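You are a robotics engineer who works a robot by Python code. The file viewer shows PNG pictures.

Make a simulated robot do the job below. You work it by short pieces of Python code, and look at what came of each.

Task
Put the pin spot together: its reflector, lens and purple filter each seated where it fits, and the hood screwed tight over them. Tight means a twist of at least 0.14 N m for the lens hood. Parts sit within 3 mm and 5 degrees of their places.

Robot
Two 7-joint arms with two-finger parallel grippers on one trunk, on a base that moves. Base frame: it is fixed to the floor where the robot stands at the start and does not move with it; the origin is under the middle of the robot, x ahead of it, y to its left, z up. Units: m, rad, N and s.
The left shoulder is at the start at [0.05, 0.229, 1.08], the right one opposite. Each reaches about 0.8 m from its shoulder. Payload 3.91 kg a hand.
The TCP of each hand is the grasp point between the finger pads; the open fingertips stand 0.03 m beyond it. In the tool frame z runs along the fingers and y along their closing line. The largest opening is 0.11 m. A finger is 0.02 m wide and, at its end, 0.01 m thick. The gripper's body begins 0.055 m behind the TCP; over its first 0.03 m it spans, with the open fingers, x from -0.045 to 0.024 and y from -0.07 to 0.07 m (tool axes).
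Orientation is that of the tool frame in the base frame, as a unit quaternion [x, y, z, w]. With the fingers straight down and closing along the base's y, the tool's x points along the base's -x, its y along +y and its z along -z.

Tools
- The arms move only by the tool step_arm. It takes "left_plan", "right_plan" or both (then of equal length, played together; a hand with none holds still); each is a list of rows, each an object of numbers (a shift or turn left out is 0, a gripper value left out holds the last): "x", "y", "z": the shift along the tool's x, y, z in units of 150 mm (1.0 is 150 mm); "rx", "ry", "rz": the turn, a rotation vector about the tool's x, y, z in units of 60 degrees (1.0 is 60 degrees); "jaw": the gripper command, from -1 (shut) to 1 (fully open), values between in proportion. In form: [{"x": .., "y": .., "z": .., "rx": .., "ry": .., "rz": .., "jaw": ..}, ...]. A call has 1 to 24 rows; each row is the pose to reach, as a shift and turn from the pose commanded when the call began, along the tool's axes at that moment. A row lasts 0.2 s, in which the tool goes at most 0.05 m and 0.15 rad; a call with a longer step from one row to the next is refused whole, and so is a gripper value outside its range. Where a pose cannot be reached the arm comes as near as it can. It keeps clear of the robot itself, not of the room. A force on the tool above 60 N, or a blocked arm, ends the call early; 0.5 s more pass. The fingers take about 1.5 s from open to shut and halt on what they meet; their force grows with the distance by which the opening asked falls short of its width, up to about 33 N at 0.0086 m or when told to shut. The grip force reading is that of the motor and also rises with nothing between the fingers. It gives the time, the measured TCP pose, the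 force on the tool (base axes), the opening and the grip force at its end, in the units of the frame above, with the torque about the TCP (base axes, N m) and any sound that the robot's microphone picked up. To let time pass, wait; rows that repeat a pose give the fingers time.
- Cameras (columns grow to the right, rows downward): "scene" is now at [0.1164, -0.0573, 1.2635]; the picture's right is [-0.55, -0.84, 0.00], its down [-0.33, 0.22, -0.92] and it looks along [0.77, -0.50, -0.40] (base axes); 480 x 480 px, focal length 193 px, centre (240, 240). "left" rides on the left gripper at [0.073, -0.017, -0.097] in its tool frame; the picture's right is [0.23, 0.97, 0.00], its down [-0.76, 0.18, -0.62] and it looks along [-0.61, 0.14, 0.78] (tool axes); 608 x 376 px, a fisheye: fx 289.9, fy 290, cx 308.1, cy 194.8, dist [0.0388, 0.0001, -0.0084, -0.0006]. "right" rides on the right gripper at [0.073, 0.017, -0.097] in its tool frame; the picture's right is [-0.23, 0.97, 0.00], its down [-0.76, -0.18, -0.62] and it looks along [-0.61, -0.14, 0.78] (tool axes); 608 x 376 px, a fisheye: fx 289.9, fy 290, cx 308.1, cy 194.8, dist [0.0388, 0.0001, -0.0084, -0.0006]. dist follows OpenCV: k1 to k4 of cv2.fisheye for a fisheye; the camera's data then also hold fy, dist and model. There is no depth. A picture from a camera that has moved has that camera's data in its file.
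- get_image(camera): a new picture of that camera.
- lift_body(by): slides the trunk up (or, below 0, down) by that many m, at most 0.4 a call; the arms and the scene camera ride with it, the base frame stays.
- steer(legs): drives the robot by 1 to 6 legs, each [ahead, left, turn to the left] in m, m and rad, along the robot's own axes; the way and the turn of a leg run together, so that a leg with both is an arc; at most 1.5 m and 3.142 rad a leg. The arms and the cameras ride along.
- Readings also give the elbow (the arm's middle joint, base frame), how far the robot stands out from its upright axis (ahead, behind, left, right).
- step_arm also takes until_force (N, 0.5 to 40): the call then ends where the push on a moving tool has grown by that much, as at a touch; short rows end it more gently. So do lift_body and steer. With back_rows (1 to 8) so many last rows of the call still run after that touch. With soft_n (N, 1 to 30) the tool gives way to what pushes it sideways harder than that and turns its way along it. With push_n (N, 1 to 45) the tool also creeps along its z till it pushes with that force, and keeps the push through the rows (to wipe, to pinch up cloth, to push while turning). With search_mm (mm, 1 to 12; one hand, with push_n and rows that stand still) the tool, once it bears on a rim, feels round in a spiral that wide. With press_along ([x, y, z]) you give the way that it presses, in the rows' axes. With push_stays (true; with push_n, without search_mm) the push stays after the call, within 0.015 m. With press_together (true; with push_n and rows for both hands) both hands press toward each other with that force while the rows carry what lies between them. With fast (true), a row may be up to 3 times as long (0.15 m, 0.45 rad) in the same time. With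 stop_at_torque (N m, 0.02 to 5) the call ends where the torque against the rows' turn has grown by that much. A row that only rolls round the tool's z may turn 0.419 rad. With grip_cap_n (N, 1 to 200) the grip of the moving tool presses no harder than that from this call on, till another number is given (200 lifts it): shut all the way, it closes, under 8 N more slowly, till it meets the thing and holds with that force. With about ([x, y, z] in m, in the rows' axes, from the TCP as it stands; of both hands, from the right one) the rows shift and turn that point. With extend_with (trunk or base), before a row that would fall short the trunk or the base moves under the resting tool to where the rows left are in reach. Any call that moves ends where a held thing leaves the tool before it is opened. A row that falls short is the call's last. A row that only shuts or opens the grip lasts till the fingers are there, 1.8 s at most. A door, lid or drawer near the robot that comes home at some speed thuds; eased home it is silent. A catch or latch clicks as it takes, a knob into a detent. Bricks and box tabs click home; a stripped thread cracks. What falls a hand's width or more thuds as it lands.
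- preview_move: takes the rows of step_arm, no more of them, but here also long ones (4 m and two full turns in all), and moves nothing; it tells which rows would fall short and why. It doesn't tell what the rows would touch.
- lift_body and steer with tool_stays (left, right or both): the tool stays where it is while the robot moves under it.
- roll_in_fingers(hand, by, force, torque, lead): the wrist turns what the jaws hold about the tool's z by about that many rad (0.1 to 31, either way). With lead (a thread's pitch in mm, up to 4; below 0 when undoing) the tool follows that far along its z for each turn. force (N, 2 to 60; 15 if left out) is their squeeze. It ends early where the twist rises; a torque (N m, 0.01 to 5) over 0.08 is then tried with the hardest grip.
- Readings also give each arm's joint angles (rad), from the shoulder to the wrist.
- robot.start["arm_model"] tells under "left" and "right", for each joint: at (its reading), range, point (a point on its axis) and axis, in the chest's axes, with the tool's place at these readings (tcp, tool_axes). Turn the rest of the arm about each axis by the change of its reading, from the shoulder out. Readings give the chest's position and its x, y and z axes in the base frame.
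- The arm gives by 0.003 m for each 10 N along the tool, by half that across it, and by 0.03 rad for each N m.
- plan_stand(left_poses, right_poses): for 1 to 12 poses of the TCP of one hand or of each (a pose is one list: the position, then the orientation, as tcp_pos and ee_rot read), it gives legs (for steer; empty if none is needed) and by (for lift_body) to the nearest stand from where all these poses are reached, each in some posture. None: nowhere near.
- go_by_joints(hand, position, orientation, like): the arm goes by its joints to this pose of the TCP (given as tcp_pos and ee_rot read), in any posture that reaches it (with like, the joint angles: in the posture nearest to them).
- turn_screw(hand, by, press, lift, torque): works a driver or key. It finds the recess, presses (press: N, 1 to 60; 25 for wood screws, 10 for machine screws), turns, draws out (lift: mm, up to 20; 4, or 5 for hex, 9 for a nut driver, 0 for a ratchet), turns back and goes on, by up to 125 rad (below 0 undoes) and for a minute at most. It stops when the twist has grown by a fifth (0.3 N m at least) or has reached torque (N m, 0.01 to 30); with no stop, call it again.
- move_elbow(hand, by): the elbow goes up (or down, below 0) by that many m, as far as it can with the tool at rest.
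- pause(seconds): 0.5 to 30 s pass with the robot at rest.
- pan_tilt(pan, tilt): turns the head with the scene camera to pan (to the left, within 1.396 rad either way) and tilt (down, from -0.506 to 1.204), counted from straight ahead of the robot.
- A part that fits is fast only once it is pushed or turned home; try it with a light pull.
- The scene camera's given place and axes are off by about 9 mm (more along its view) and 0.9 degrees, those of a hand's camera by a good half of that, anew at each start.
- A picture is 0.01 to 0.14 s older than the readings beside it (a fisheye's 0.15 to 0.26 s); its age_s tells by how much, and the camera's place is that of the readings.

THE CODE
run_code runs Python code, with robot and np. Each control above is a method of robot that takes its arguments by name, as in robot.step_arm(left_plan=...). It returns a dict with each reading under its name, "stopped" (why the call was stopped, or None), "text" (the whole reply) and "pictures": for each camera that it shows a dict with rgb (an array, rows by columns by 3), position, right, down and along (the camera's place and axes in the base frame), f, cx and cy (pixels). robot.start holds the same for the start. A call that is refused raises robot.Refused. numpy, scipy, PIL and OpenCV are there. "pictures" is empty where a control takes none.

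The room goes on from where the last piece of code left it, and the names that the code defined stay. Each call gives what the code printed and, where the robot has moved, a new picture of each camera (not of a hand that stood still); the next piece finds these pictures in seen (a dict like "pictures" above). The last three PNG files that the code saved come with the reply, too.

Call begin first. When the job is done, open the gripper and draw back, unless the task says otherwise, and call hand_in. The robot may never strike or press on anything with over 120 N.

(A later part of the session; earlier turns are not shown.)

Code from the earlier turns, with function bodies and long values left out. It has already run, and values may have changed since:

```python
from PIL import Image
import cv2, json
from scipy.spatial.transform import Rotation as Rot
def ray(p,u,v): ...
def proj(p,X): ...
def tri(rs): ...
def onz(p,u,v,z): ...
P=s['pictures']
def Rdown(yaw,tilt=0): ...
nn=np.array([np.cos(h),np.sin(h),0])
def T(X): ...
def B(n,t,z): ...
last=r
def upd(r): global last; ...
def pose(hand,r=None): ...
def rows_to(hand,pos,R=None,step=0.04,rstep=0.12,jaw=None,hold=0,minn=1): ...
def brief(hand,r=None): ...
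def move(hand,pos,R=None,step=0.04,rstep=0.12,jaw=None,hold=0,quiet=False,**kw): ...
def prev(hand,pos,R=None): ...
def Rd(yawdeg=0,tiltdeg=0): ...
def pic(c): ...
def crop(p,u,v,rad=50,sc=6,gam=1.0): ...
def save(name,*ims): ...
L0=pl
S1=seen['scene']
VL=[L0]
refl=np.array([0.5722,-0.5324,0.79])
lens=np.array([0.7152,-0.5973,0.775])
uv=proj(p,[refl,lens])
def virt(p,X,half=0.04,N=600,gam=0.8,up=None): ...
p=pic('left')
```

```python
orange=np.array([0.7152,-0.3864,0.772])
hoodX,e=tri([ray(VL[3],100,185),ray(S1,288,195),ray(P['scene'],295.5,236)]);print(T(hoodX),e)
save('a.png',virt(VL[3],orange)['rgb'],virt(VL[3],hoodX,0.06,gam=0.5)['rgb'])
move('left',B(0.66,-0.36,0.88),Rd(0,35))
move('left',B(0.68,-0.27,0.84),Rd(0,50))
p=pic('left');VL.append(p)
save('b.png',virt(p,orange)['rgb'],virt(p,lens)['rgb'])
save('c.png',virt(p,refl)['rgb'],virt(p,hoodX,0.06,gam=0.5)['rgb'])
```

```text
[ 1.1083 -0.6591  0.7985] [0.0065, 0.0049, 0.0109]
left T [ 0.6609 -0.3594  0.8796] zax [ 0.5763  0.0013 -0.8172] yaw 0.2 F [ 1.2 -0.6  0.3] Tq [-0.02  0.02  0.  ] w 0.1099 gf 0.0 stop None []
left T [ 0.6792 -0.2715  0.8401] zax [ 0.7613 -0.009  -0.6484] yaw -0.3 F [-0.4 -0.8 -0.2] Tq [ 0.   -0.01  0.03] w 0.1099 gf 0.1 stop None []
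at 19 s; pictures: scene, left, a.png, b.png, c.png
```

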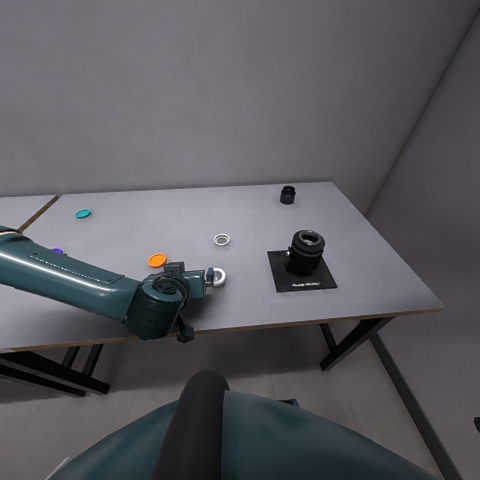

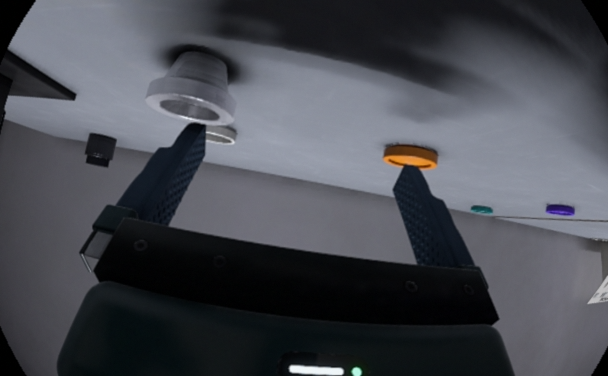

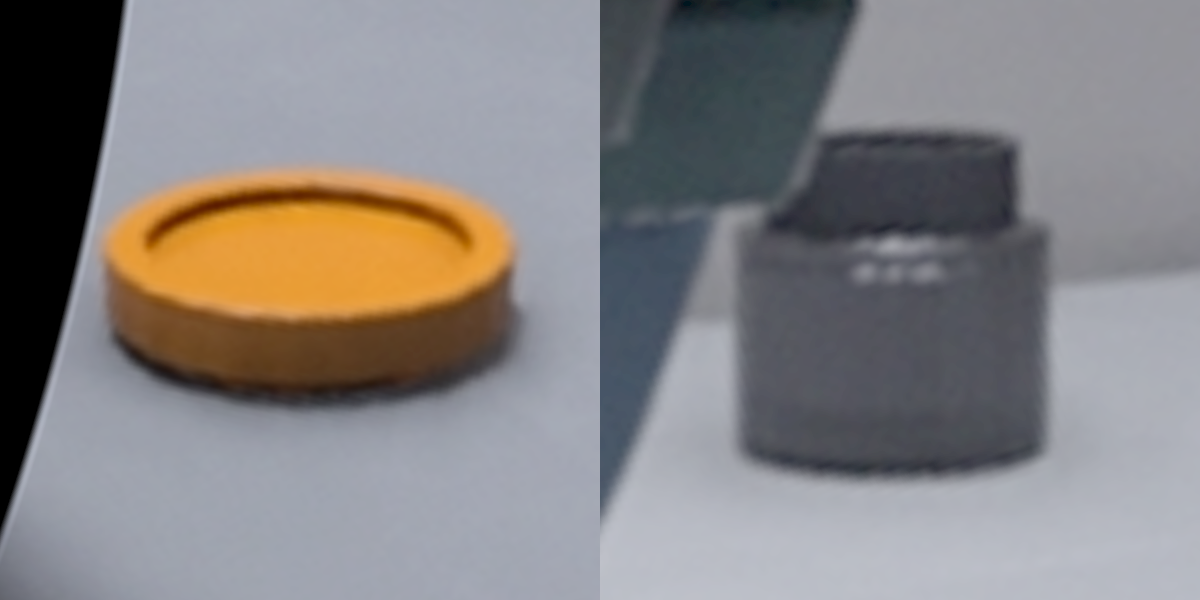

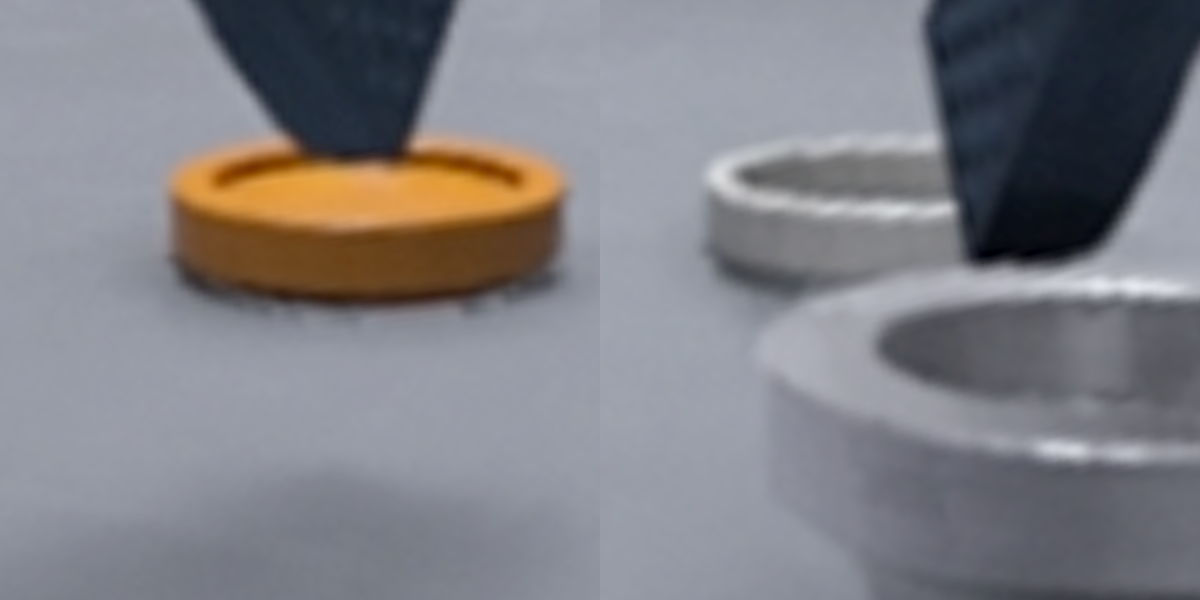

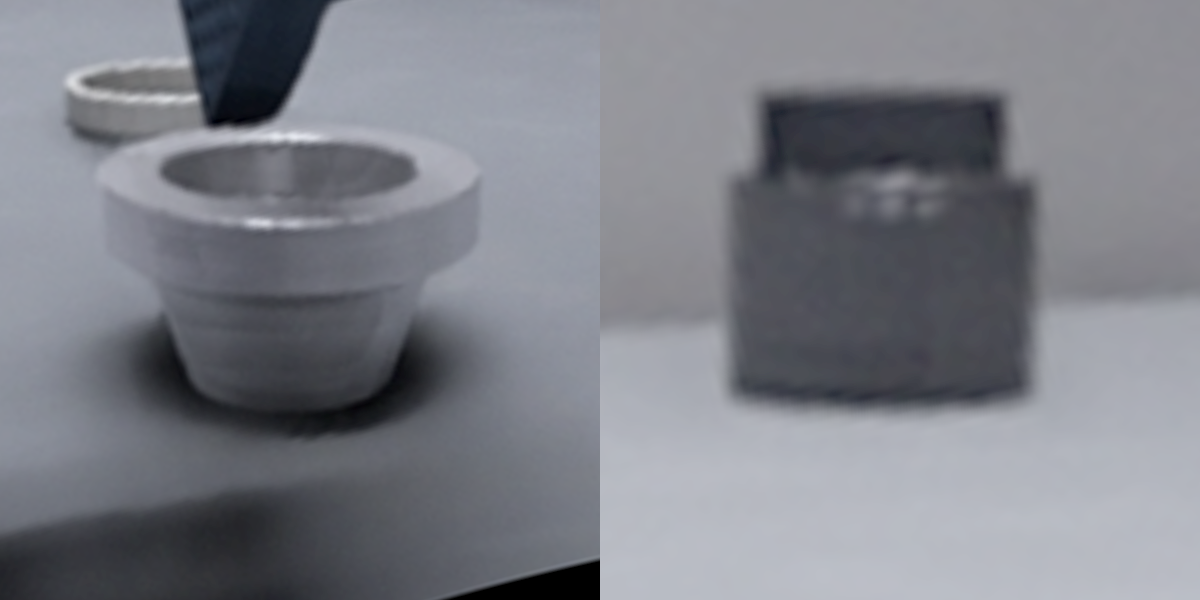

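```python
move('left',B(0.68,-0.27,0.93),Rd(0,35))
move('left',B(0.68,-0.30,1.0),Rd(0,0))
r=upd(robot.steer(legs=[[0.03,-0.10,0]]));print(r['text'])
move('left',B(0.70,-0.57,0.99),Rd(0,0),hold=2)
p=pic('left');VL.append(p)
body=B(0.745,-0.585,0.88)
save('a.png',virt(p,body,0.06,gam=0.6,up=nn)['rgb'])
```

```text
left T [ 0.6795 -0.2693  0.9298] zax [ 0.5729  0.002  -0.8197] yaw 0.5 F [-0.2  0.3  1.2] Tq [-0.05  0.04  0.  ] w 0.1099 gf 0.0 stop None []
left T [ 0.6789 -0.2999  0.9998] zax [ 0.0034  0.0045 -1.    ] yaw -0.3 F [-0.1 -0.  -0.3] Tq [-0.03  0.01 -0.01] w 0.1099 gf 0.1 stop None []
time: 23.1
left_tcp_pos: [0.5578, -0.5905, 0.9979]
left_ee_rot: [0.151, 0.988, 0.001, 0.004]
left_wrist_force: [0.7, 0.2, 0.0]
left_wrist_torque: [0.01, -0.03, -0.02]
left_grip_width: 0.1099
left_grip_force: 0.1
left_joint angles: [1.885, 0.452, -1.614, 1.772, -1.283, 1.609, -1.827]
left_elbow: [0.5513, -0.2926, 1.171]
right_tcp_pos: [0.2768, -0.9707, 1.121]
right_ee_rot: [0.149, 0.989, 0.0, 0.0]
right_wrist_force: [0.0, 0.1, 0.2]
right_wrist_torque: [-0.03, -0.01, -0.03]
right_grip_width: 0.11
right_grip_force: 0.1
right_joint angles: [0.394, 1.864, 0.269, 2.07, -0.962, 1.988, -2.531]
right_elbow: [0.0119, -1.0366, 1.1785]
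trunk travel left (down, up): [-0.305, 0.198]
robot x, y, heading: [0.1401, -0.5259, -0.299]
stands out: [0.463, 0.295, 0.402, 0.594]
chest position: [0.1399, -0.5279, 1.0848]
chest axes: [[0.9554, -0.2953, 0.0001], [0.2953, 0.9554, -0.0002], [0.0, 0.0002, 1.0]]
head pan, tilt: [-0.099, 0.752]
left T [ 0.7005 -0.5717  0.9921] zax [-0.0009  0.0059 -1.    ] yaw -0.1 F [-0.3 -0.9 -0.2] Tq [-0.02 -0.02  0.01] w 0.1099 gf 0.0 stop None []
at 25 s; pictures: scene, right, left, a.png
```

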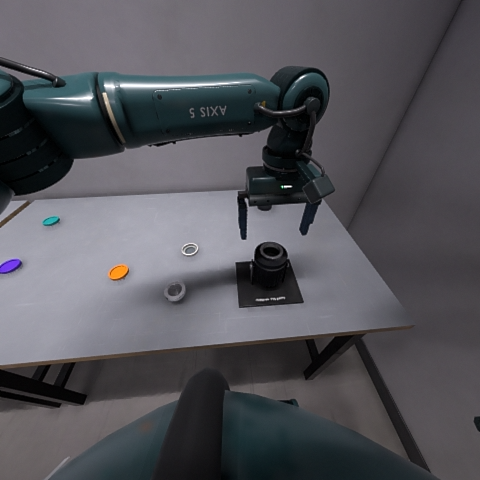

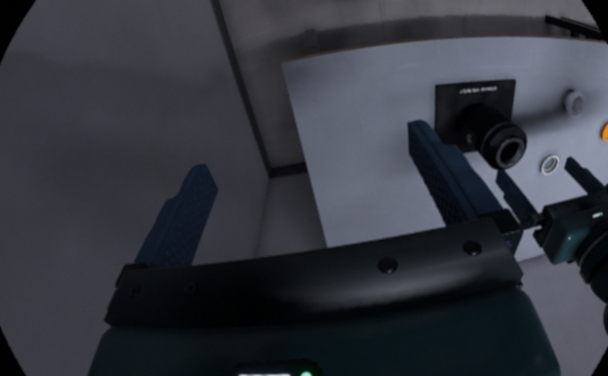

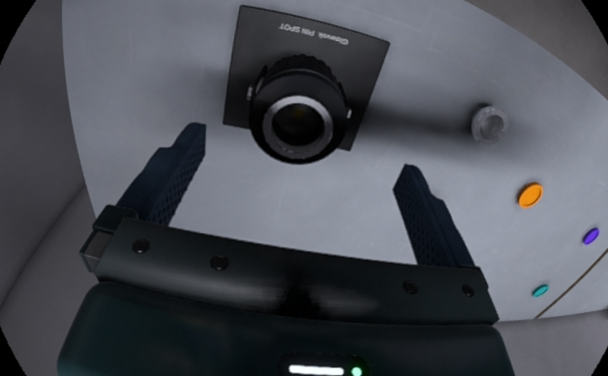

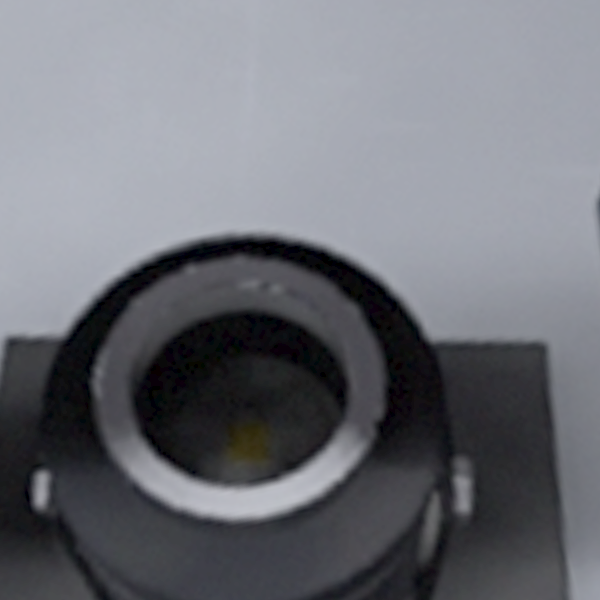

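```python
body,e=tri([ray(VL[-1],297.5,125),ray(L0,112,100),ray(seen['scene'],270,249)]);print(T(body),e)
for (n_,t_,z_,yw,tl) in [(0.70,-0.50,1.0,-45,0),(0.68,-0.48,0.98,-35,25),(0.66,-0.50,0.98,0,30),(0.70,-0.50,1.0,35,10),(0.80,-0.48,1.0,0,-10),(0.78,-0.38,0.92,0,0),(0.72,-0.38,0.92,-60,10)]:
    move('left',B(n_,t_,z_),Rd(yw,tl),hold=3)
    VL.append(pic('left'))
ims=[v['rgb'] for v in VL[6:]]
Image.fromarray(np.vstack([np.hstack(ims[0:2]),np.hstack(ims[2:4]),np.hstack(ims[4:6])])).save('a.png')
```

```text
[ 0.7187 -0.5731  0.8992] [0.0034, 0.0043, 0.0058]
left T [ 0.7006 -0.4992  0.9987] zax [ 0.0015 -0.0107 -0.9999] yaw -45.1 F [-0.5 -0.1  0. ] Tq [-0.    0.01 -0.04] w 0.1099 gf 0.0 stop None []
left T [ 0.6795 -0.481   0.981 ] zax [ 0.3452 -0.2353 -0.9086] yaw -34.8 F [-0.  -0.3  0.8] Tq [-0.02  0.    0.01] w 0.1099 gf 0.0 stop None []
left T [ 0.6592 -0.5003  0.9788] zax [ 0.5021 -0.0026 -0.8648] yaw -0.0 F [ 0.1 -0.1 -0.6] Tq [0.01 0.01 0.03] w 0.1099 gf 0.0 stop None []
left T [ 0.7009 -0.4984  1.0007] zax [ 0.1371  0.1006 -0.9854] yaw 35.1 F [ 0.1  0.4 -0.3] Tq [0.02 0.03 0.03] w 0.1099 gf 0.1 stop None []
left T [ 0.799  -0.4814  0.9999] zax [-0.1714  0.0003 -0.9852] yaw -0.0 F [0.4 0.2 0.5] Tq [0.02 0.03 0.02] w 0.1099 gf 0.1 stop None []
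left T [ 0.7825 -0.3799  0.9199] zax [ 0.002   0.0003 -1.    ] yaw -0.1 F [0.6 0.2 0.1] Tq [ 0.07  0.02 -0.01] w 0.1099 gf 0.0 stop None []
left T [ 0.7196 -0.3789  0.9203] zax [ 0.0879 -0.1523 -0.9844] yaw -60.1 F [ 0.7  0.5 -0.6] Tq [-0.04  0.02 -0.01] w 0.1099 gf 0.1 stop None []
at 38 s; pictures: scene, left, a.png
```

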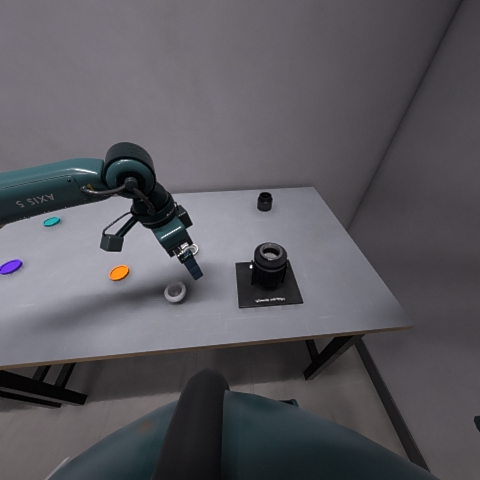

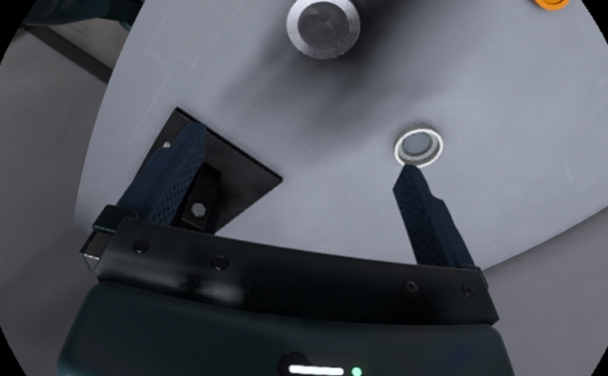

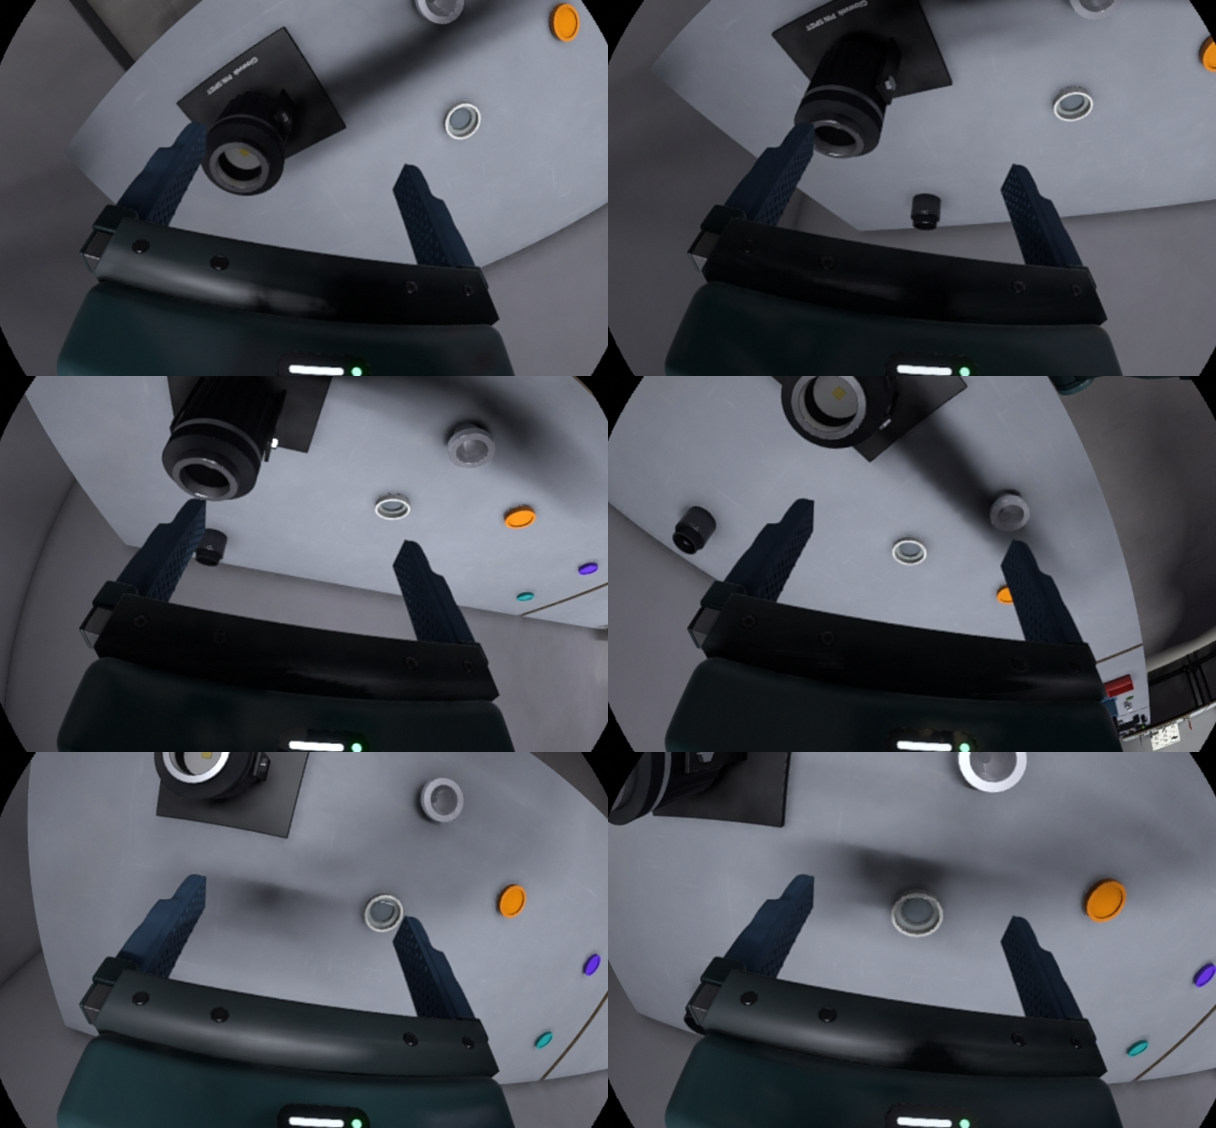

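```python
from scipy.optimize import least_squares
from scipy.ndimage import map_coordinates, gaussian_filter, gaussian_filter1d
def cal(p,c):
    M=np.stack([p['right'],p['down'],p['along']],1)
    U,_,Vt=np.linalg.svd(M);M=U@Vt
    M2=M@Rot.from_rotvec(c[3:6]).as_matrix()
    q=dict(p);q['position']=np.array(p['position'])+M@c[:3];q['right'],q['down'],q['along']=M2.T
    return q
def rays(p,uv):
    uv=np.atleast_2d(uv)
    if p.get('model')=='fisheye':
        x=(uv[:,0]-p['cx'])/p['f'];y=(uv[:,1]-p['cy'])/p['fy'];td=np.maximum(np.hypot(x,y),1e-9);k=p['dist'];t=td.copy()
        for _ in range(12): t=td/(1+k[0]*t**2+k[1]*t**4+k[2]*t**6+k[3]*t**8)
        d=np.stack([np.sin(t)*x/td,np.sin(t)*y/td,np.cos(t)],1)
    else:
        d=np.stack([(uv[:,0]-p['cx'])/p['f'],(uv[:,1]-p['cy'])/p['f'],np.ones(len(uv))],1);d/=np.linalg.norm(d,axis=1)[:,None]
    return d@np.stack([p['right'],p['down'],p['along']])
def circ(c,r,a): return np.array(c)+r*np.stack([np.cos(a),np.sin(a),0*a],1)
def cdist(p,uv,c,r):
    # approx signed pixel distance from circle
    d=rays(p,uv);o=p['position'];X=o+d*((c[2]-o[2])/d[:,2])[:,None]
    a=np.arctan2(X[:,1]-c[1],X[:,0]-c[0])
    u0=proj(p,circ(c,r,a));u1=proj(p,circ(c,r,a+1e-3));tg=u1-u0;tg/=np.linalg.norm(tg,axis=1)[:,None]
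    return (uv-u0)[:,0]*tg[:,1]-(uv-u0)[:,1]*tg[:,0]
# gripper mask for left camera
gm=np.zeros((376,608),np.uint8)
cv2.fillPoly(gm,[np.array([(0,376),(0,330),(75,255),(100,200),(150,145),(187,118),(210,120),(208,160),(175,222),(300,245),(412,260),(389,190),(402,160),(420,162),(450,200),(478,260),(500,275),(608,330),(608,376)])],1)
def vis(uv):
    u=np.round(uv).astype(int);ok=(u[:,0]>4)&(u[:,0]<603)&(u[:,1]>4)&(u[:,1]<371)
    ok[ok]&=gm[u[ok,1],u[ok,0]]==0;return ok
def findpts(p,img,c,r,a,mode,w=5,thr=0,usevis=True):
    u0=proj(p,circ(c,r,a));u1=proj(p,circ(c,r,a+1e-3));tg=u1-u0;tg/=np.linalg.norm(tg,axis=1)[:,None]
    nr=np.stack([tg[:,1],-tg[:,0]],1);cc=proj(p,c)[0]
    nr*=np.sign(((u0-cc)*nr).sum(1))[:,None]
    s_=np.arange(-w,w+.01,.1);pts=u0[:,None]+s_[None,:,None]*nr[:,None]
    v=map_coordinates(img,[pts[...,1],pts[...,0]],order=3,mode='nearest')
    if mode=='ridge': g=gaussian_filter1d(v,4,axis=1)
    else:
        g=gaussian_filter1d(v,5,axis=1,order=1)*10*(1 if mode=='up' else -1)
        if mode=='abs': g=np.abs(g)
    i=g.argmax(1);ok=(i>2)&(i<len(s_)-3)&(g.max(1)>thr)
    out=pts[np.arange(len(a)),i]
    if usevis: ok&=vis(out)
    return out[ok],a[ok]
def gray(p): return p['rgb'].astype(float).mean(2)
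def ora(p): x=p['rgb'].astype(float);return x[...,0]-x[...,2]
A=np.linspace(0,2*np.pi,48,endpoint=False)
def fitall(x,views,w):
    obs=[]
    for i in views:
        p=cal(VL[i],x[:6])
        uv,_=findpts(p,gray(p),x[6:9],x[9],A,'ridge',w,150)
        if len(uv)>10 and i not in (4,): obs.append((i,0,uv))
        c=x[10:13];az=np.arctan2(*(c-p['position'])[[1,0]])
        uv,_=findpts(p,ora(p),c,x[13],az+np.linspace(-1.4,1.4,24),'down',w,10)
        if len(uv)>6: obs.append((i,1,uv))
        uv,_=findpts(p,ora(p),np.r_[c[:2],x[14]],x[13],az+np.pi+np.linspace(-1.3,1.3,24),'down',w,6)
        if len(uv)>6: obs.append((i,2,uv))
    def res(x):
        out=[]
        for i,k,uv in obs:
            p=cal(VL[i],x[:6])
            out.append(cdist(p,uv,*[(x[6:9],x[9]),(x[10:13],x[13]),(np.r_[x[10:12],x[14]],x[13])][k]))
        out.append(x[:3]/0.004*0.5);out.append(x[3:6]/0.008*0.5)
        return np.concatenate(out)
    so=least_squares(res,x,loss='soft_l1',f_scale=0.5,x_scale=0.001)
    return so.x,obs,so
x=np.r_[np.zeros(6),0.7152,-0.5973,0.775,0.024,0.7152,-0.3864,0.774,0.026,0.763]
for w in (8,6,4,3):
    x,obs,so=fitall(x,range(len(VL)),w);print(x,np.sqrt(np.mean(so.fun**2)),np.median(np.abs(so.fun)))
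for i,k,uv in obs:
    p=cal(VL[i],x[:6]);d=cdist(p,uv,*[(x[6:9],x[9]),(x[10:13],x[13]),(np.r_[x[10:12],x[14]],x[13])][k]);print(i,k,len(uv),round(np.sqrt(np.mean(d**2)),2),end=' | ')
```

```text
[ 0.0062  0.0059 -0.0132  0.0057 -0.0183 -0.0001  0.7056 -0.5976  0.7927  0.0236  0.7027 -0.3922  0.7886  0.0243  0.785 ] 2.6292026082258286 0.558900349142172
[ 0.0057  0.003  -0.0132  0.0016 -0.0148  0.0017  0.7035 -0.5968  0.7933  0.0236  0.7014 -0.3916  0.7903  0.0233  0.7831] 1.0437242029661755 0.5749798956982402
[ 0.0056  0.0021 -0.0125  0.0009 -0.0139  0.0013  0.7033 -0.5966  0.7927  0.0235  0.7003 -0.3921  0.791   0.0227  0.7825] 0.9652927914530115 0.5442483515321106
[ 0.0056  0.002  -0.0124  0.0008 -0.0138  0.0013  0.7033 -0.5966  0.7927  0.0235  0.7002 -0.3922  0.7912  0.0225  0.7824] 0.8806826275538769 0.5126893003675415
0 0 48 0.26 | 0 1 12 0.39 | 0 2 16 0.59 | 1 0 16 0.91 | 2 0 48 0.82 | 2 2 7 0.5 | 3 0 48 0.3 | 3 1 24 0.71 | 3 2 21 2.1 | 4 1 13 1.67 | 4 2 24 0.45 | 5 1 24 0.38 | 5 2 24 1.25 | 6 0 48 0.79 | 6 1 24 0.93 | 6 2 22 1.45 | 7 0 48 1.31 | 7 2 11 1.3 | 8 0 48 0.82 | 8 1 24 0.8 | 8 2 24 1.44 | 9 0 48 0.31 | 9 1 9 0.5 | 9 2 7 0.94 | 10 0 42 0.31 | 10 1 24 0.89 | 10 2 24 0.86 | 11 0 28 0.32 | 11 1 24 0.79 | 11 2 24 0.96 | 12 0 39 0.63 |
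at 38 s; pictures: none, as the robot has not moved
```

```python
def overlay(p,X,circles,half=0.04,N=300,gam=0.8,up=None):
    v=virt(p,X,half,N,gam,up);im=v['rgb'].copy()
    for c,r in circles:
        for u in proj(v,circ(c,r,np.linspace(0,2*np.pi,60))):
            if np.all(np.abs(u)<5000): cv2.circle(im,(int(round(u[0])),int(round(u[1]))),1,(255,0,0) ,-1)
    return im
def grid(name,ims,k=5):
    ims=list(ims)
    while len(ims)%k: ims.append(np.zeros_like(ims[0]))
    Image.fromarray(np.vstack([np.hstack(ims[i:i+k]) for i in range(0,len(ims),k)])).save(name)
grid('a.png',[overlay(cal(v,x[:6]),x[6:9],[(x[6:9],x[9])]) for v in VL])
grid('b.png',[overlay(cal(v,x[:6]),x[10:13],[(x[10:13],x[13]),(np.r_[x[10:12],x[14]],x[13])]) for v in VL])
```

```text
at 38 s; pictures: a.png, b.png
```

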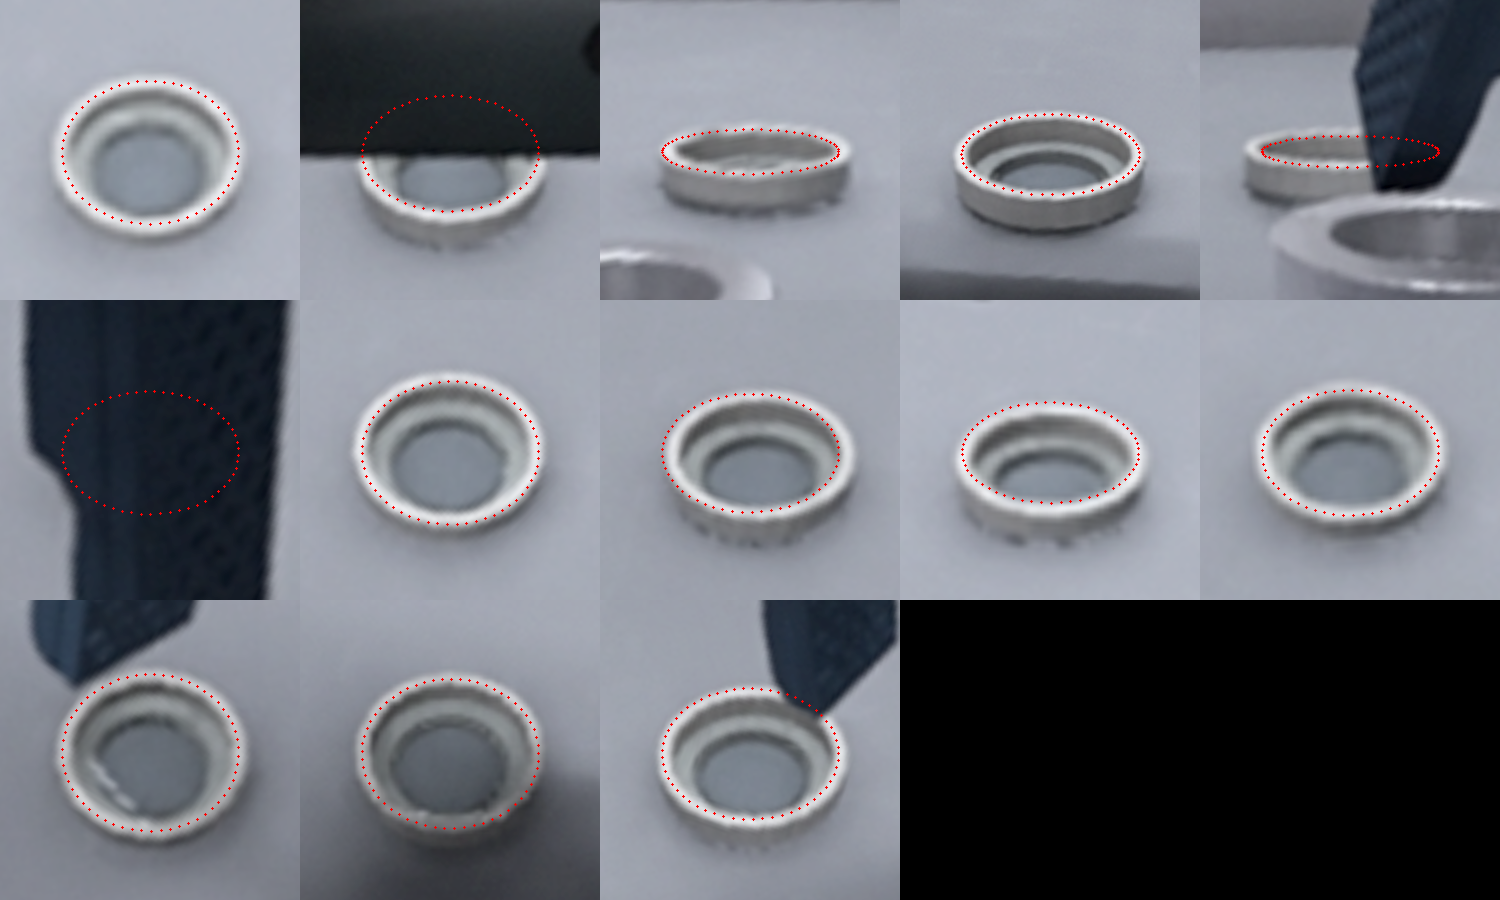

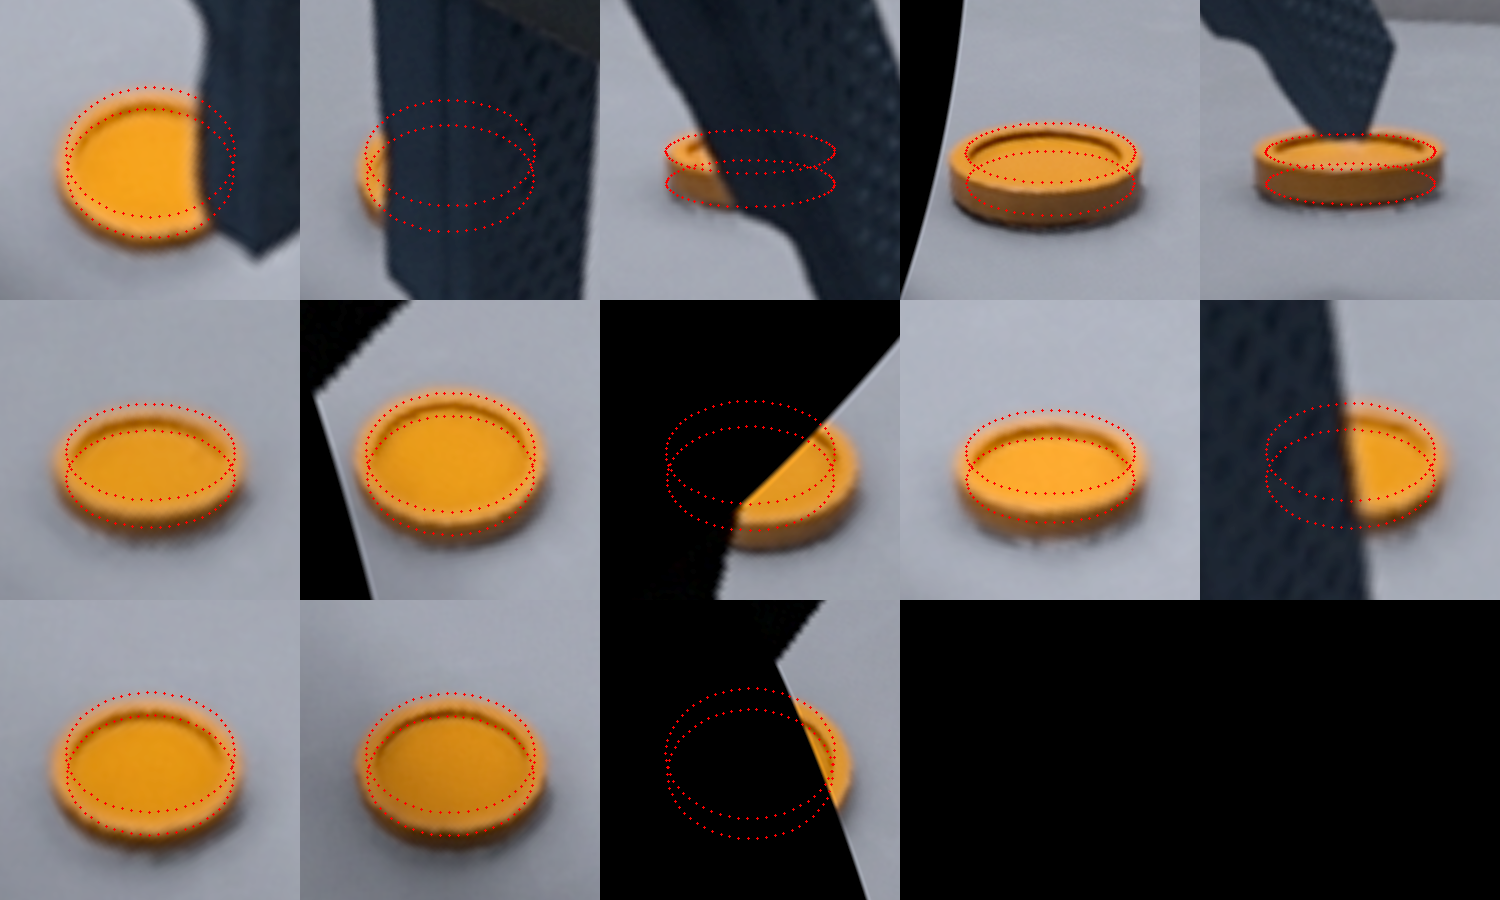

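```python
move('left',B(0.80,-0.30,0.93),Rd(0,0),hold=2)
FV=[]
for j in (1.0,0.0,-0.6):
    upd(robot.step_arm(left_plan=[dict(jaw=j)]*4))
    FV.append((pic('left'),pose('left'),last['left_grip_width']));print(last['left_grip_width'])
upd(robot.step_arm(left_plan=[dict(jaw=1)]*2))
def fing(fv,c):
    p,(tp,R),w=fv
    return [proj(cal(p,c),tp+R.apply([[sx*0.01,sy*w/2,0.03] for sx in (1,-1)]+[[0.01,sy*(w/2+0.01),0.03]])) for sy in (-1,1)]
ims=[]
for fv in FV:
    a0=fing(fv,np.zeros(6));a1=fing(fv,x[:6])
    for k in range(2):
        u,v=np.round(a0[k][0]).astype(int);im=crop(fv[0],u,v,25,10,0.6).copy()
        print(fv[2],k,'origin',u-25,v-25)
        for a,col in((a0,(255,0,0)),(a1,(0,255,0))):
            for q_ in a[k]: cv2.circle(im,(int((q_[0]-u+25.5)*10),int((q_[1]-v+25.5)*10)),4,col,-1)
        ims.append(im)
grid('a.png',[ims[i] for i in (0,2,4,1,3,5)],3)
```

```text
left T [ 0.7984 -0.2997  0.9306] zax [-0.0003  0.002  -1.    ] yaw -0.1 F [-0.8 -0.5  0.6] Tq [0.01 0.01 0.01] w 0.1099 gf 0.0 stop None []
0.1099
0.0547
0.0218
0.1099 0 origin 180 92
0.1099 1 origin 390 136
0.0547 0 origin 235 102
0.0547 1 origin 342 124
0.0218 0 origin 268 108
0.0218 1 origin 311 117
at 46 s; pictures: scene, left, a.png
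```

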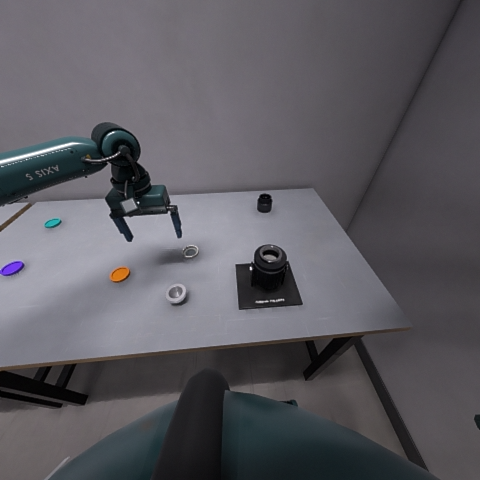

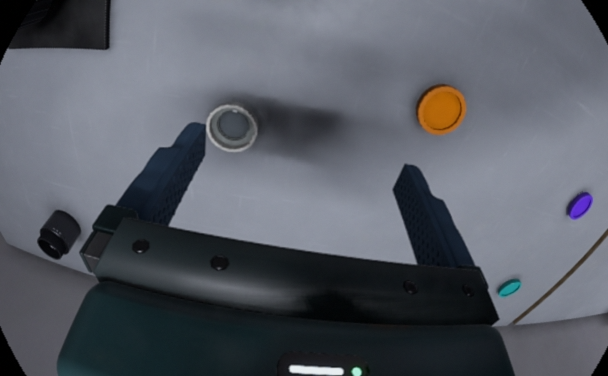

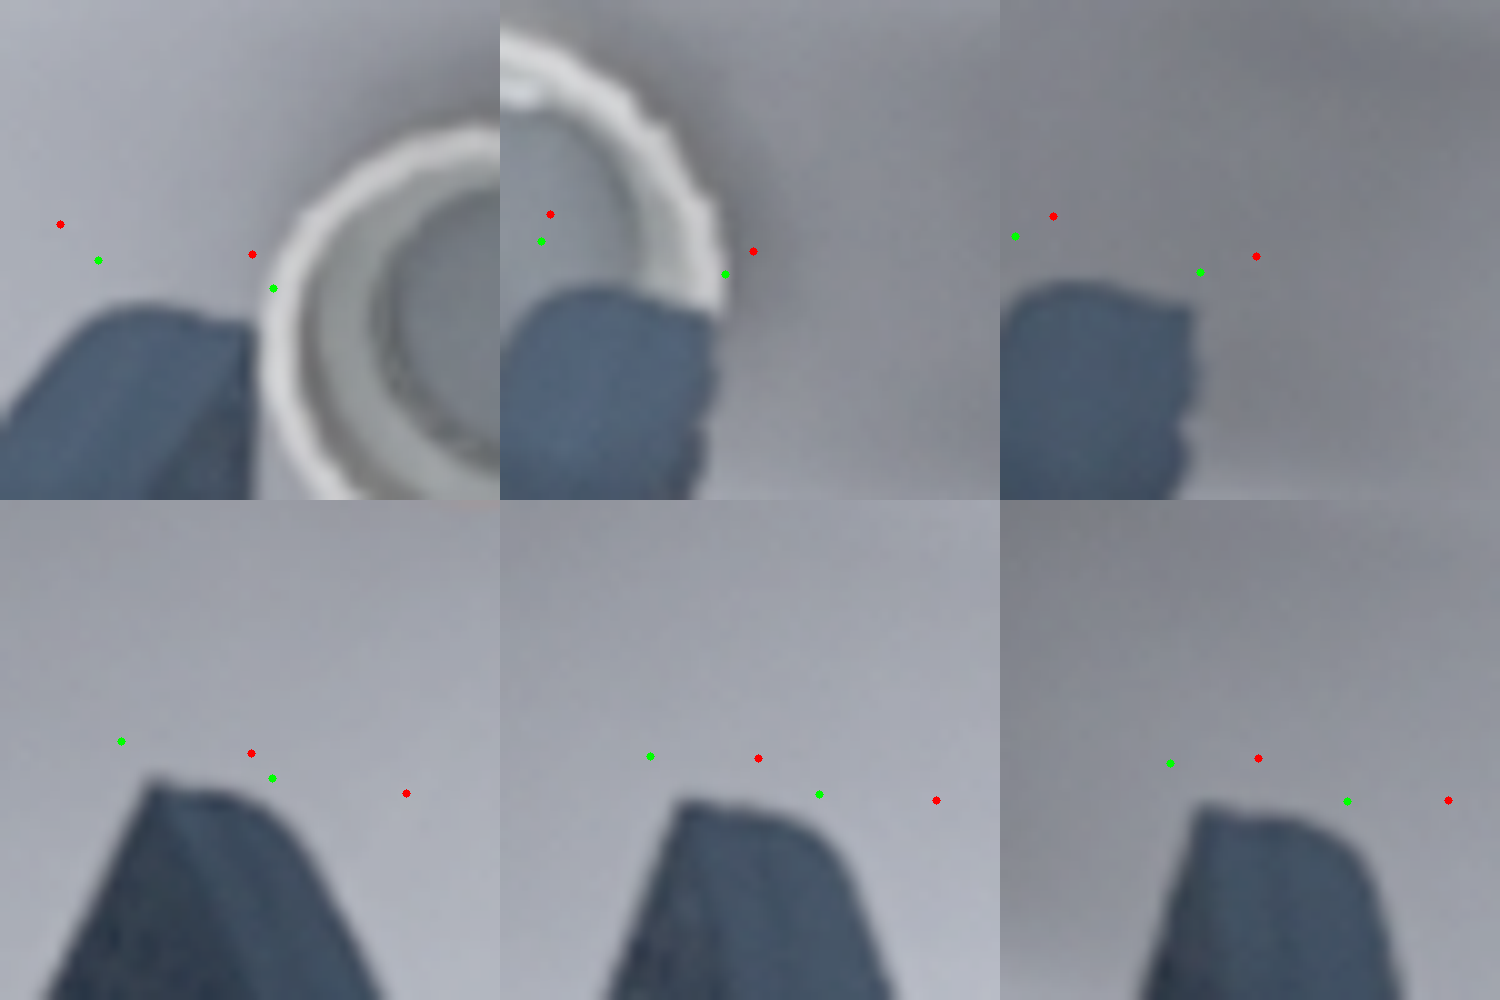

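```python
fobs=[(0,-1,205.0,123.8),(0,1,404.7,163.0),(1,-1,256.2,133),(1,1,359.5,153.3),(2,-1,287.2,138.1),(2,1,330.3,146.7)]
VL.append(FV[0][0])
def nblue(p): return p['rgb'][...,2].astype(float)
def fitall(x,views,w):
    obs=[]
    for i in views:
        p=cal(VL[i],x[:6])
        uv,_=findpts(p,gray(p),x[6:9],x[9],A,'ridge',w,150)
        if len(uv)>10 and i not in (4,): obs.append((i,0,uv))
        c=x[10:13];az=np.arctan2(*(c-p['position'])[[1,0]])
        if i in (0,1,2,7,9,12): continue
        uv,_=findpts(p,nblue(p),c,x[13],az+np.linspace(-1.4,1.4,24),'up',w,10)
        if len(uv)>6 and i!=4: obs.append((i,1,uv))
        uv,_=findpts(p,np.minimum(ora(p),40),np.r_[c[:2],x[14]],x[13],az+np.pi+np.linspace(-1.3,1.3,24),'down',w,6)
        if len(uv)>6: obs.append((i,2,uv))
    def res(x):
        out=[]
        for i,k,uv in obs:
            p=cal(VL[i],x[:6])
            out.append(cdist(p,uv,*[(x[6:9],x[9]),(x[10:13],x[13]),(np.r_[x[10:12],x[14]],x[13])][k])*(1 if k==0 else 0.5))
        for i,sy,u,v in fobs:
            p,(tp,R),w_=FV[i]
            out.append(4*(proj(cal(p,x[:6]),tp+R.apply([x[15],sy*(w_/2+x[16]),0.03]))[0]-[u,v]))
        out.append(x[:3]/0.004*0.5);out.append(x[3:6]/0.008*0.5);out.append([(x[15]-0.01)/0.001,x[16]/0.0003])
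        return np.concatenate(out)
    so=least_squares(res,x,loss='soft_l1',f_scale=1.0,x_scale=0.001)
    return so.x,obs,so
x=np.r_[x[:15],0.01,0];x[13]=0.025
for w in (5,4,3):
    x,obs,so=fitall(x,range(len(VL)),w);print(x,np.sqrt(np.mean(so.fun**2)),np.median(np.abs(so.fun)))
for i,k,uv in obs:
    p=cal(VL[i],x[:6]);d=cdist(p,uv,*[(x[6:9],x[9]),(x[10:13],x[13]),(np.r_[x[10:12],x[14]],x[13])][k]);print(i,k,len(uv),round(np.sqrt(np.mean(d**2)),2),end=' | ')
print(so.fun[-20:-8]/4)
print(T(x[6:9]),T(x[10:13]))
grid('a.png',[overlay(cal(v,x[:6]),x[6:9],[(x[6:9],x[9])]) for v in VL])
grid('b.png',[overlay(cal(v,x[:6]),x[10:13],[(x[10:13],x[13]),(np.r_[x[10:12],x[14]],x[13])]) for v in VL])
```

```text
[ 0.0044 -0.0001 -0.011  -0.0007 -0.0109  0.0042  0.7024 -0.5969  0.7914  0.0235  0.6974 -0.3949  0.7878  0.0251  0.7818  0.0096  0.0008] 0.6340365490433447 0.32297178581560393
[ 0.0044 -0.0001 -0.011  -0.0007 -0.011   0.0041  0.7024 -0.5969  0.7914  0.0235  0.6975 -0.3949  0.7878  0.0249  0.7815  0.0096  0.0008] 0.619702229271342 0.3166934903385493
[ 0.0044 -0.     -0.011  -0.0006 -0.0111  0.0042  0.7024 -0.5969  0.7914  0.0235  0.6975 -0.3949  0.7878  0.025   0.7817  0.0095  0.0008] 0.6169176236846863 0.31266076726474823
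0 0 48 0.46 | 1 0 16 1.37 | 2 0 48 0.64 | 3 0 48 0.17 | 3 1 22 1.16 | 3 2 24 0.94 | 4 2 24 1.28 | 5 1 24 0.42 | 5 2 24 0.37 | 6 0 48 1.11 | 6 1 24 0.68 | 6 2 20 1.1 | 7 0 48 1.32 | 8 0 48 0.5 | 8 1 24 0.82 | 8 2 24 0.72 | 9 0 48 0.37 | 10 0 42 0.31 | 10 1 24 1.37 | 10 2 24 0.23 | 11 0 28 0.25 | 11 1 24 0.86 | 11 2 24 0.4 | 12 0 39 0.61 | 13 0 23 0.32 | 13 1 24 0.27 | 13 2 24 0.53 | [ 0.3662 -0.0179 -0.115   0.3255 -0.0167 -0.5803 -0.0559 -0.2655 -0.1578  0.06    0.025   0.111 ]
[ 0.8474 -0.3627  0.7914] [ 0.7831 -0.1712  0.7878]
at 46 s; pictures: a.png, b.png
```

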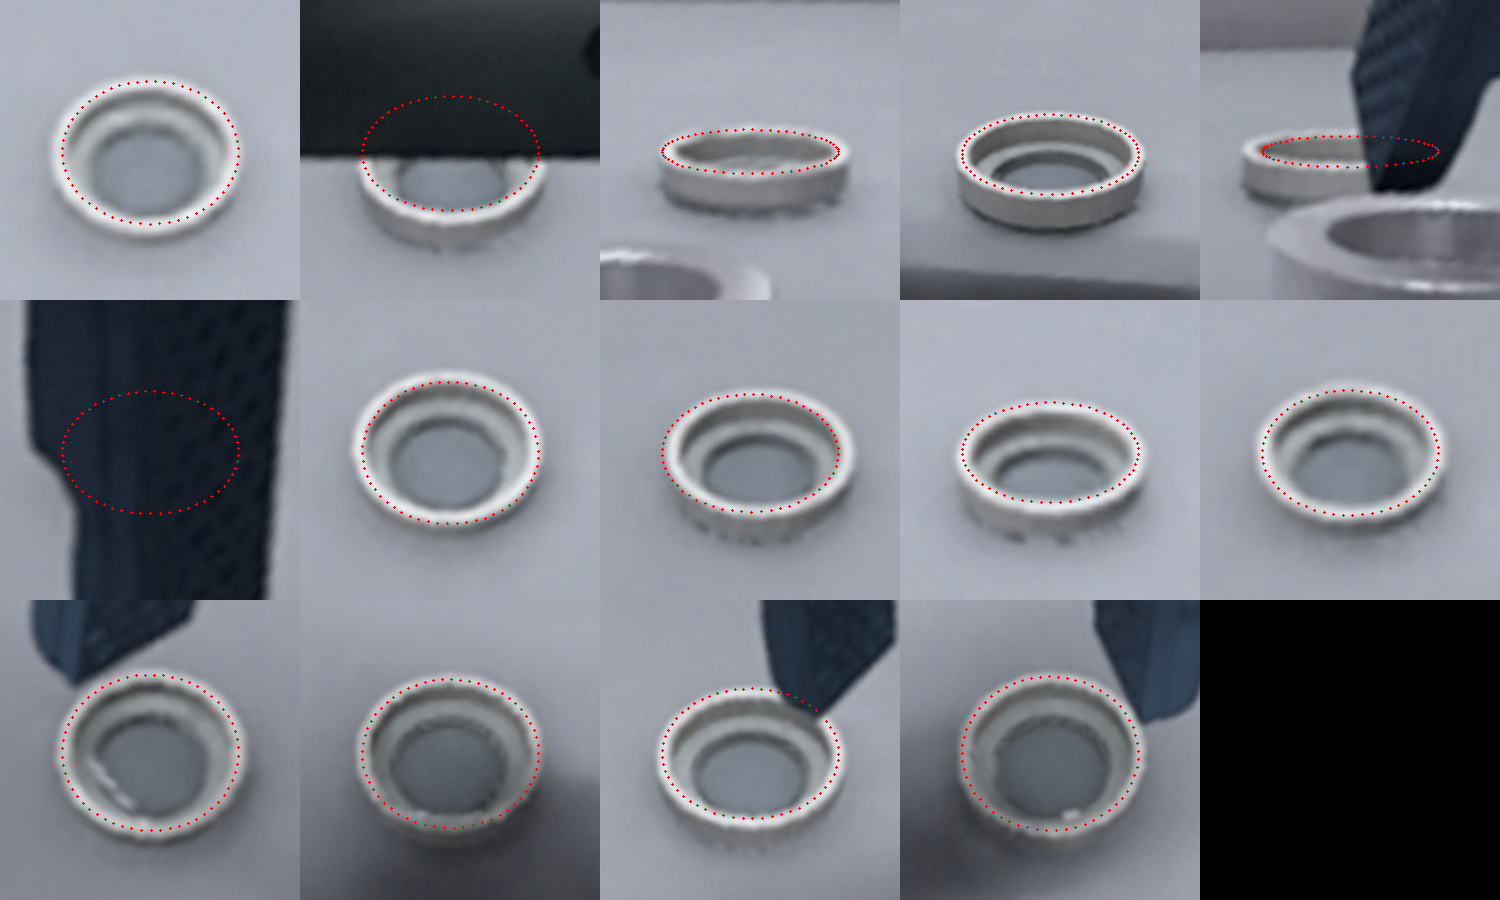

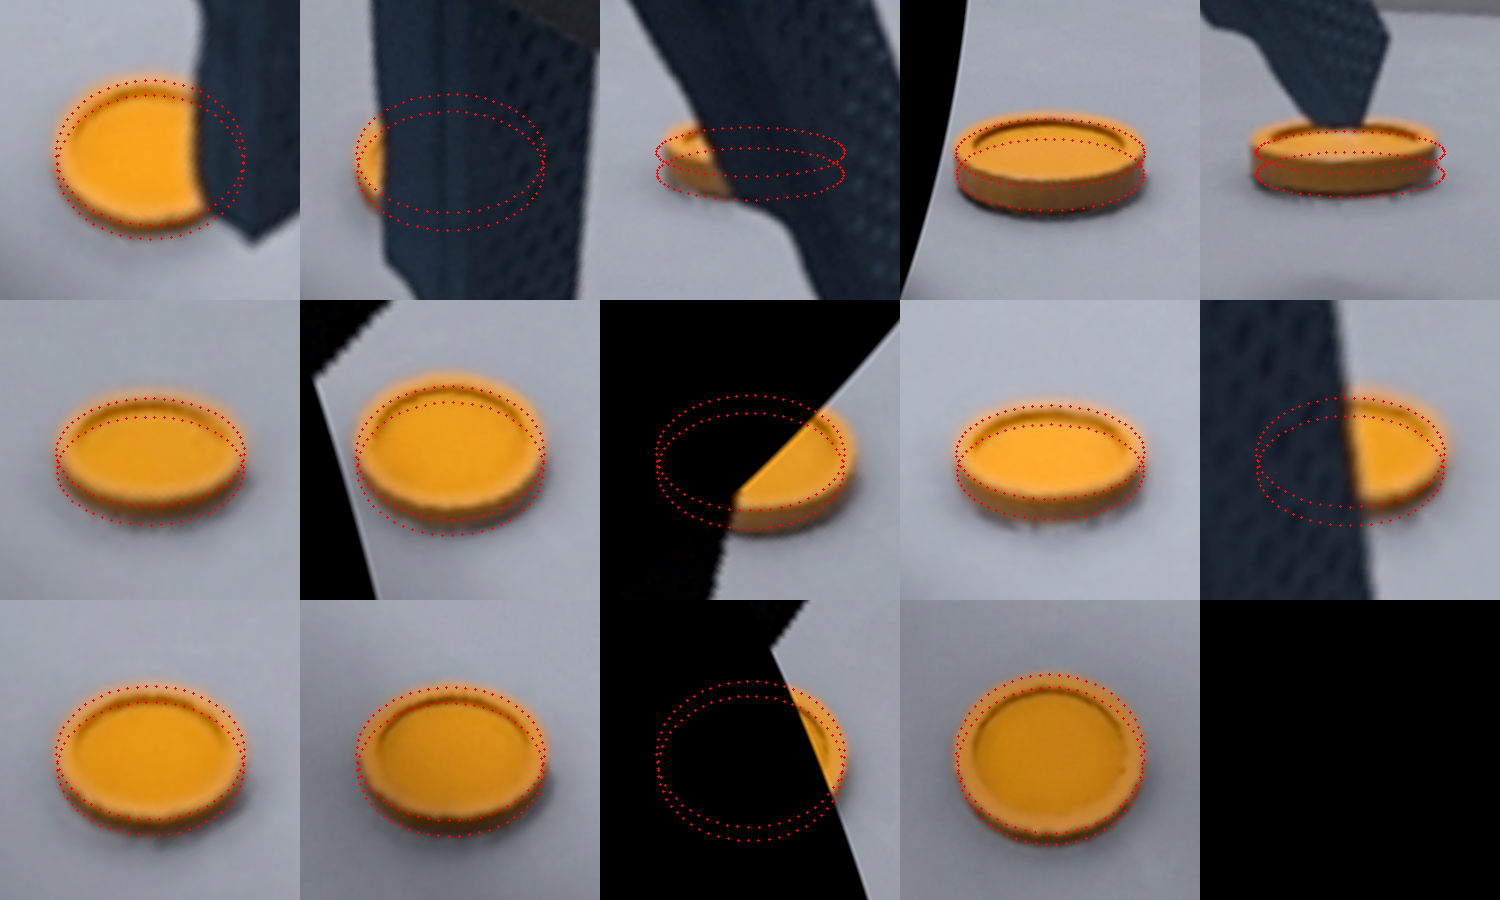

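```python
CL=x[:6].copy();lens=x[6:9].copy()
def lp(): return cal(pic('left'),CL)
move('left',B(0.775,-0.27,0.825),Rd(0,0),jaw=0.3,hold=2)
move('left',B(0.775,-0.27,0.795),Rd(0,0),step=0.002,until_force=3)
print(last['text'])
ztouch=last['left_tcp_pos'][2]
move('left',B(0.775,-0.27,0.87),Rd(0,0),jaw=1)
```

```text
left T [ 0.7749 -0.2714  0.8243] zax [-0.0017 -0.0023 -1.    ] yaw -0.2 F [-0.9  0.1  0.2] Tq [-0.   -0.03  0.  ] w 0.0717 gf 0.2 stop None []
left T [ 0.7758 -0.2698  0.8085] zax [ 0.  0. -1.] yaw 0.4 F [-0.3  0.7  0.6] Tq [-0.01 -0.01 -0.01] w 0.0717 gf 0.1 stop stopped in row 10 (left hand): the force on the tool changed by as much as was asked; the commanded pose now lies on the row's line, as far along as the tool got []
time: 49.8
left_tcp_pos: [0.6614, -0.487, 0.8085]
left_ee_rot: [0.146, 0.989, 0.0, 0.0]
left_wrist_force: [-0.1, 0.8, 0.6]
left_wrist_torque: [-0.01, -0.01, -0.01]
left_grip_width: 0.0717
left_grip_force: 0.1
left_joint angles: [1.395, 0.719, -1.616, 1.632, -1.714, 1.419, -2.208]
left_elbow: [0.5441, -0.2131, 1.0483]
right_tcp_pos: [0.2776, -0.9707, 1.1206]
right_ee_rot: [0.149, 0.989, 0.0, 0.0]
right_wrist_force: [0.2, -0.3, 0.3]
right_wrist_torque: [0.01, -0.02, 0.01]
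right_grip_width: 0.11
right_grip_force: 0.1
right_joint angles: [0.41, 1.836, 0.25, 2.089, -0.981, 1.991, -2.517]
right_elbow: [0.0159, -1.0425, 1.1789]
left joints allow a turn about the tool's z of: [0.698, -5.236]
trunk travel left (down, up): [-0.313, 0.19]
robot x, y, heading: [0.1401, -0.5263, -0.299]
stands out: [0.533, 0.295, 0.481, 0.597]
chest position: [0.1397, -0.5279, 1.092]
chest axes: [[0.9554, -0.2953, 0.0], [0.2953, 0.9554, 0.0], [0.0, 0.0, 1.0]]
head pan, tilt: [-0.099, 0.752]
stopped in row 10 (left hand): the force on the tool changed by as much as was asked; the commanded pose now lies on the row's line, as far along as the tool got
left T [ 0.775  -0.2685  0.8707] zax [-0.0006  0.004  -1.    ] yaw -0.1 F [ 0.6  0.4 -0.2] Tq [ 0.01 -0.02  0.01] w 0.1099 gf 0.1 stop None []
at 51 s; pictures: scene, left
```

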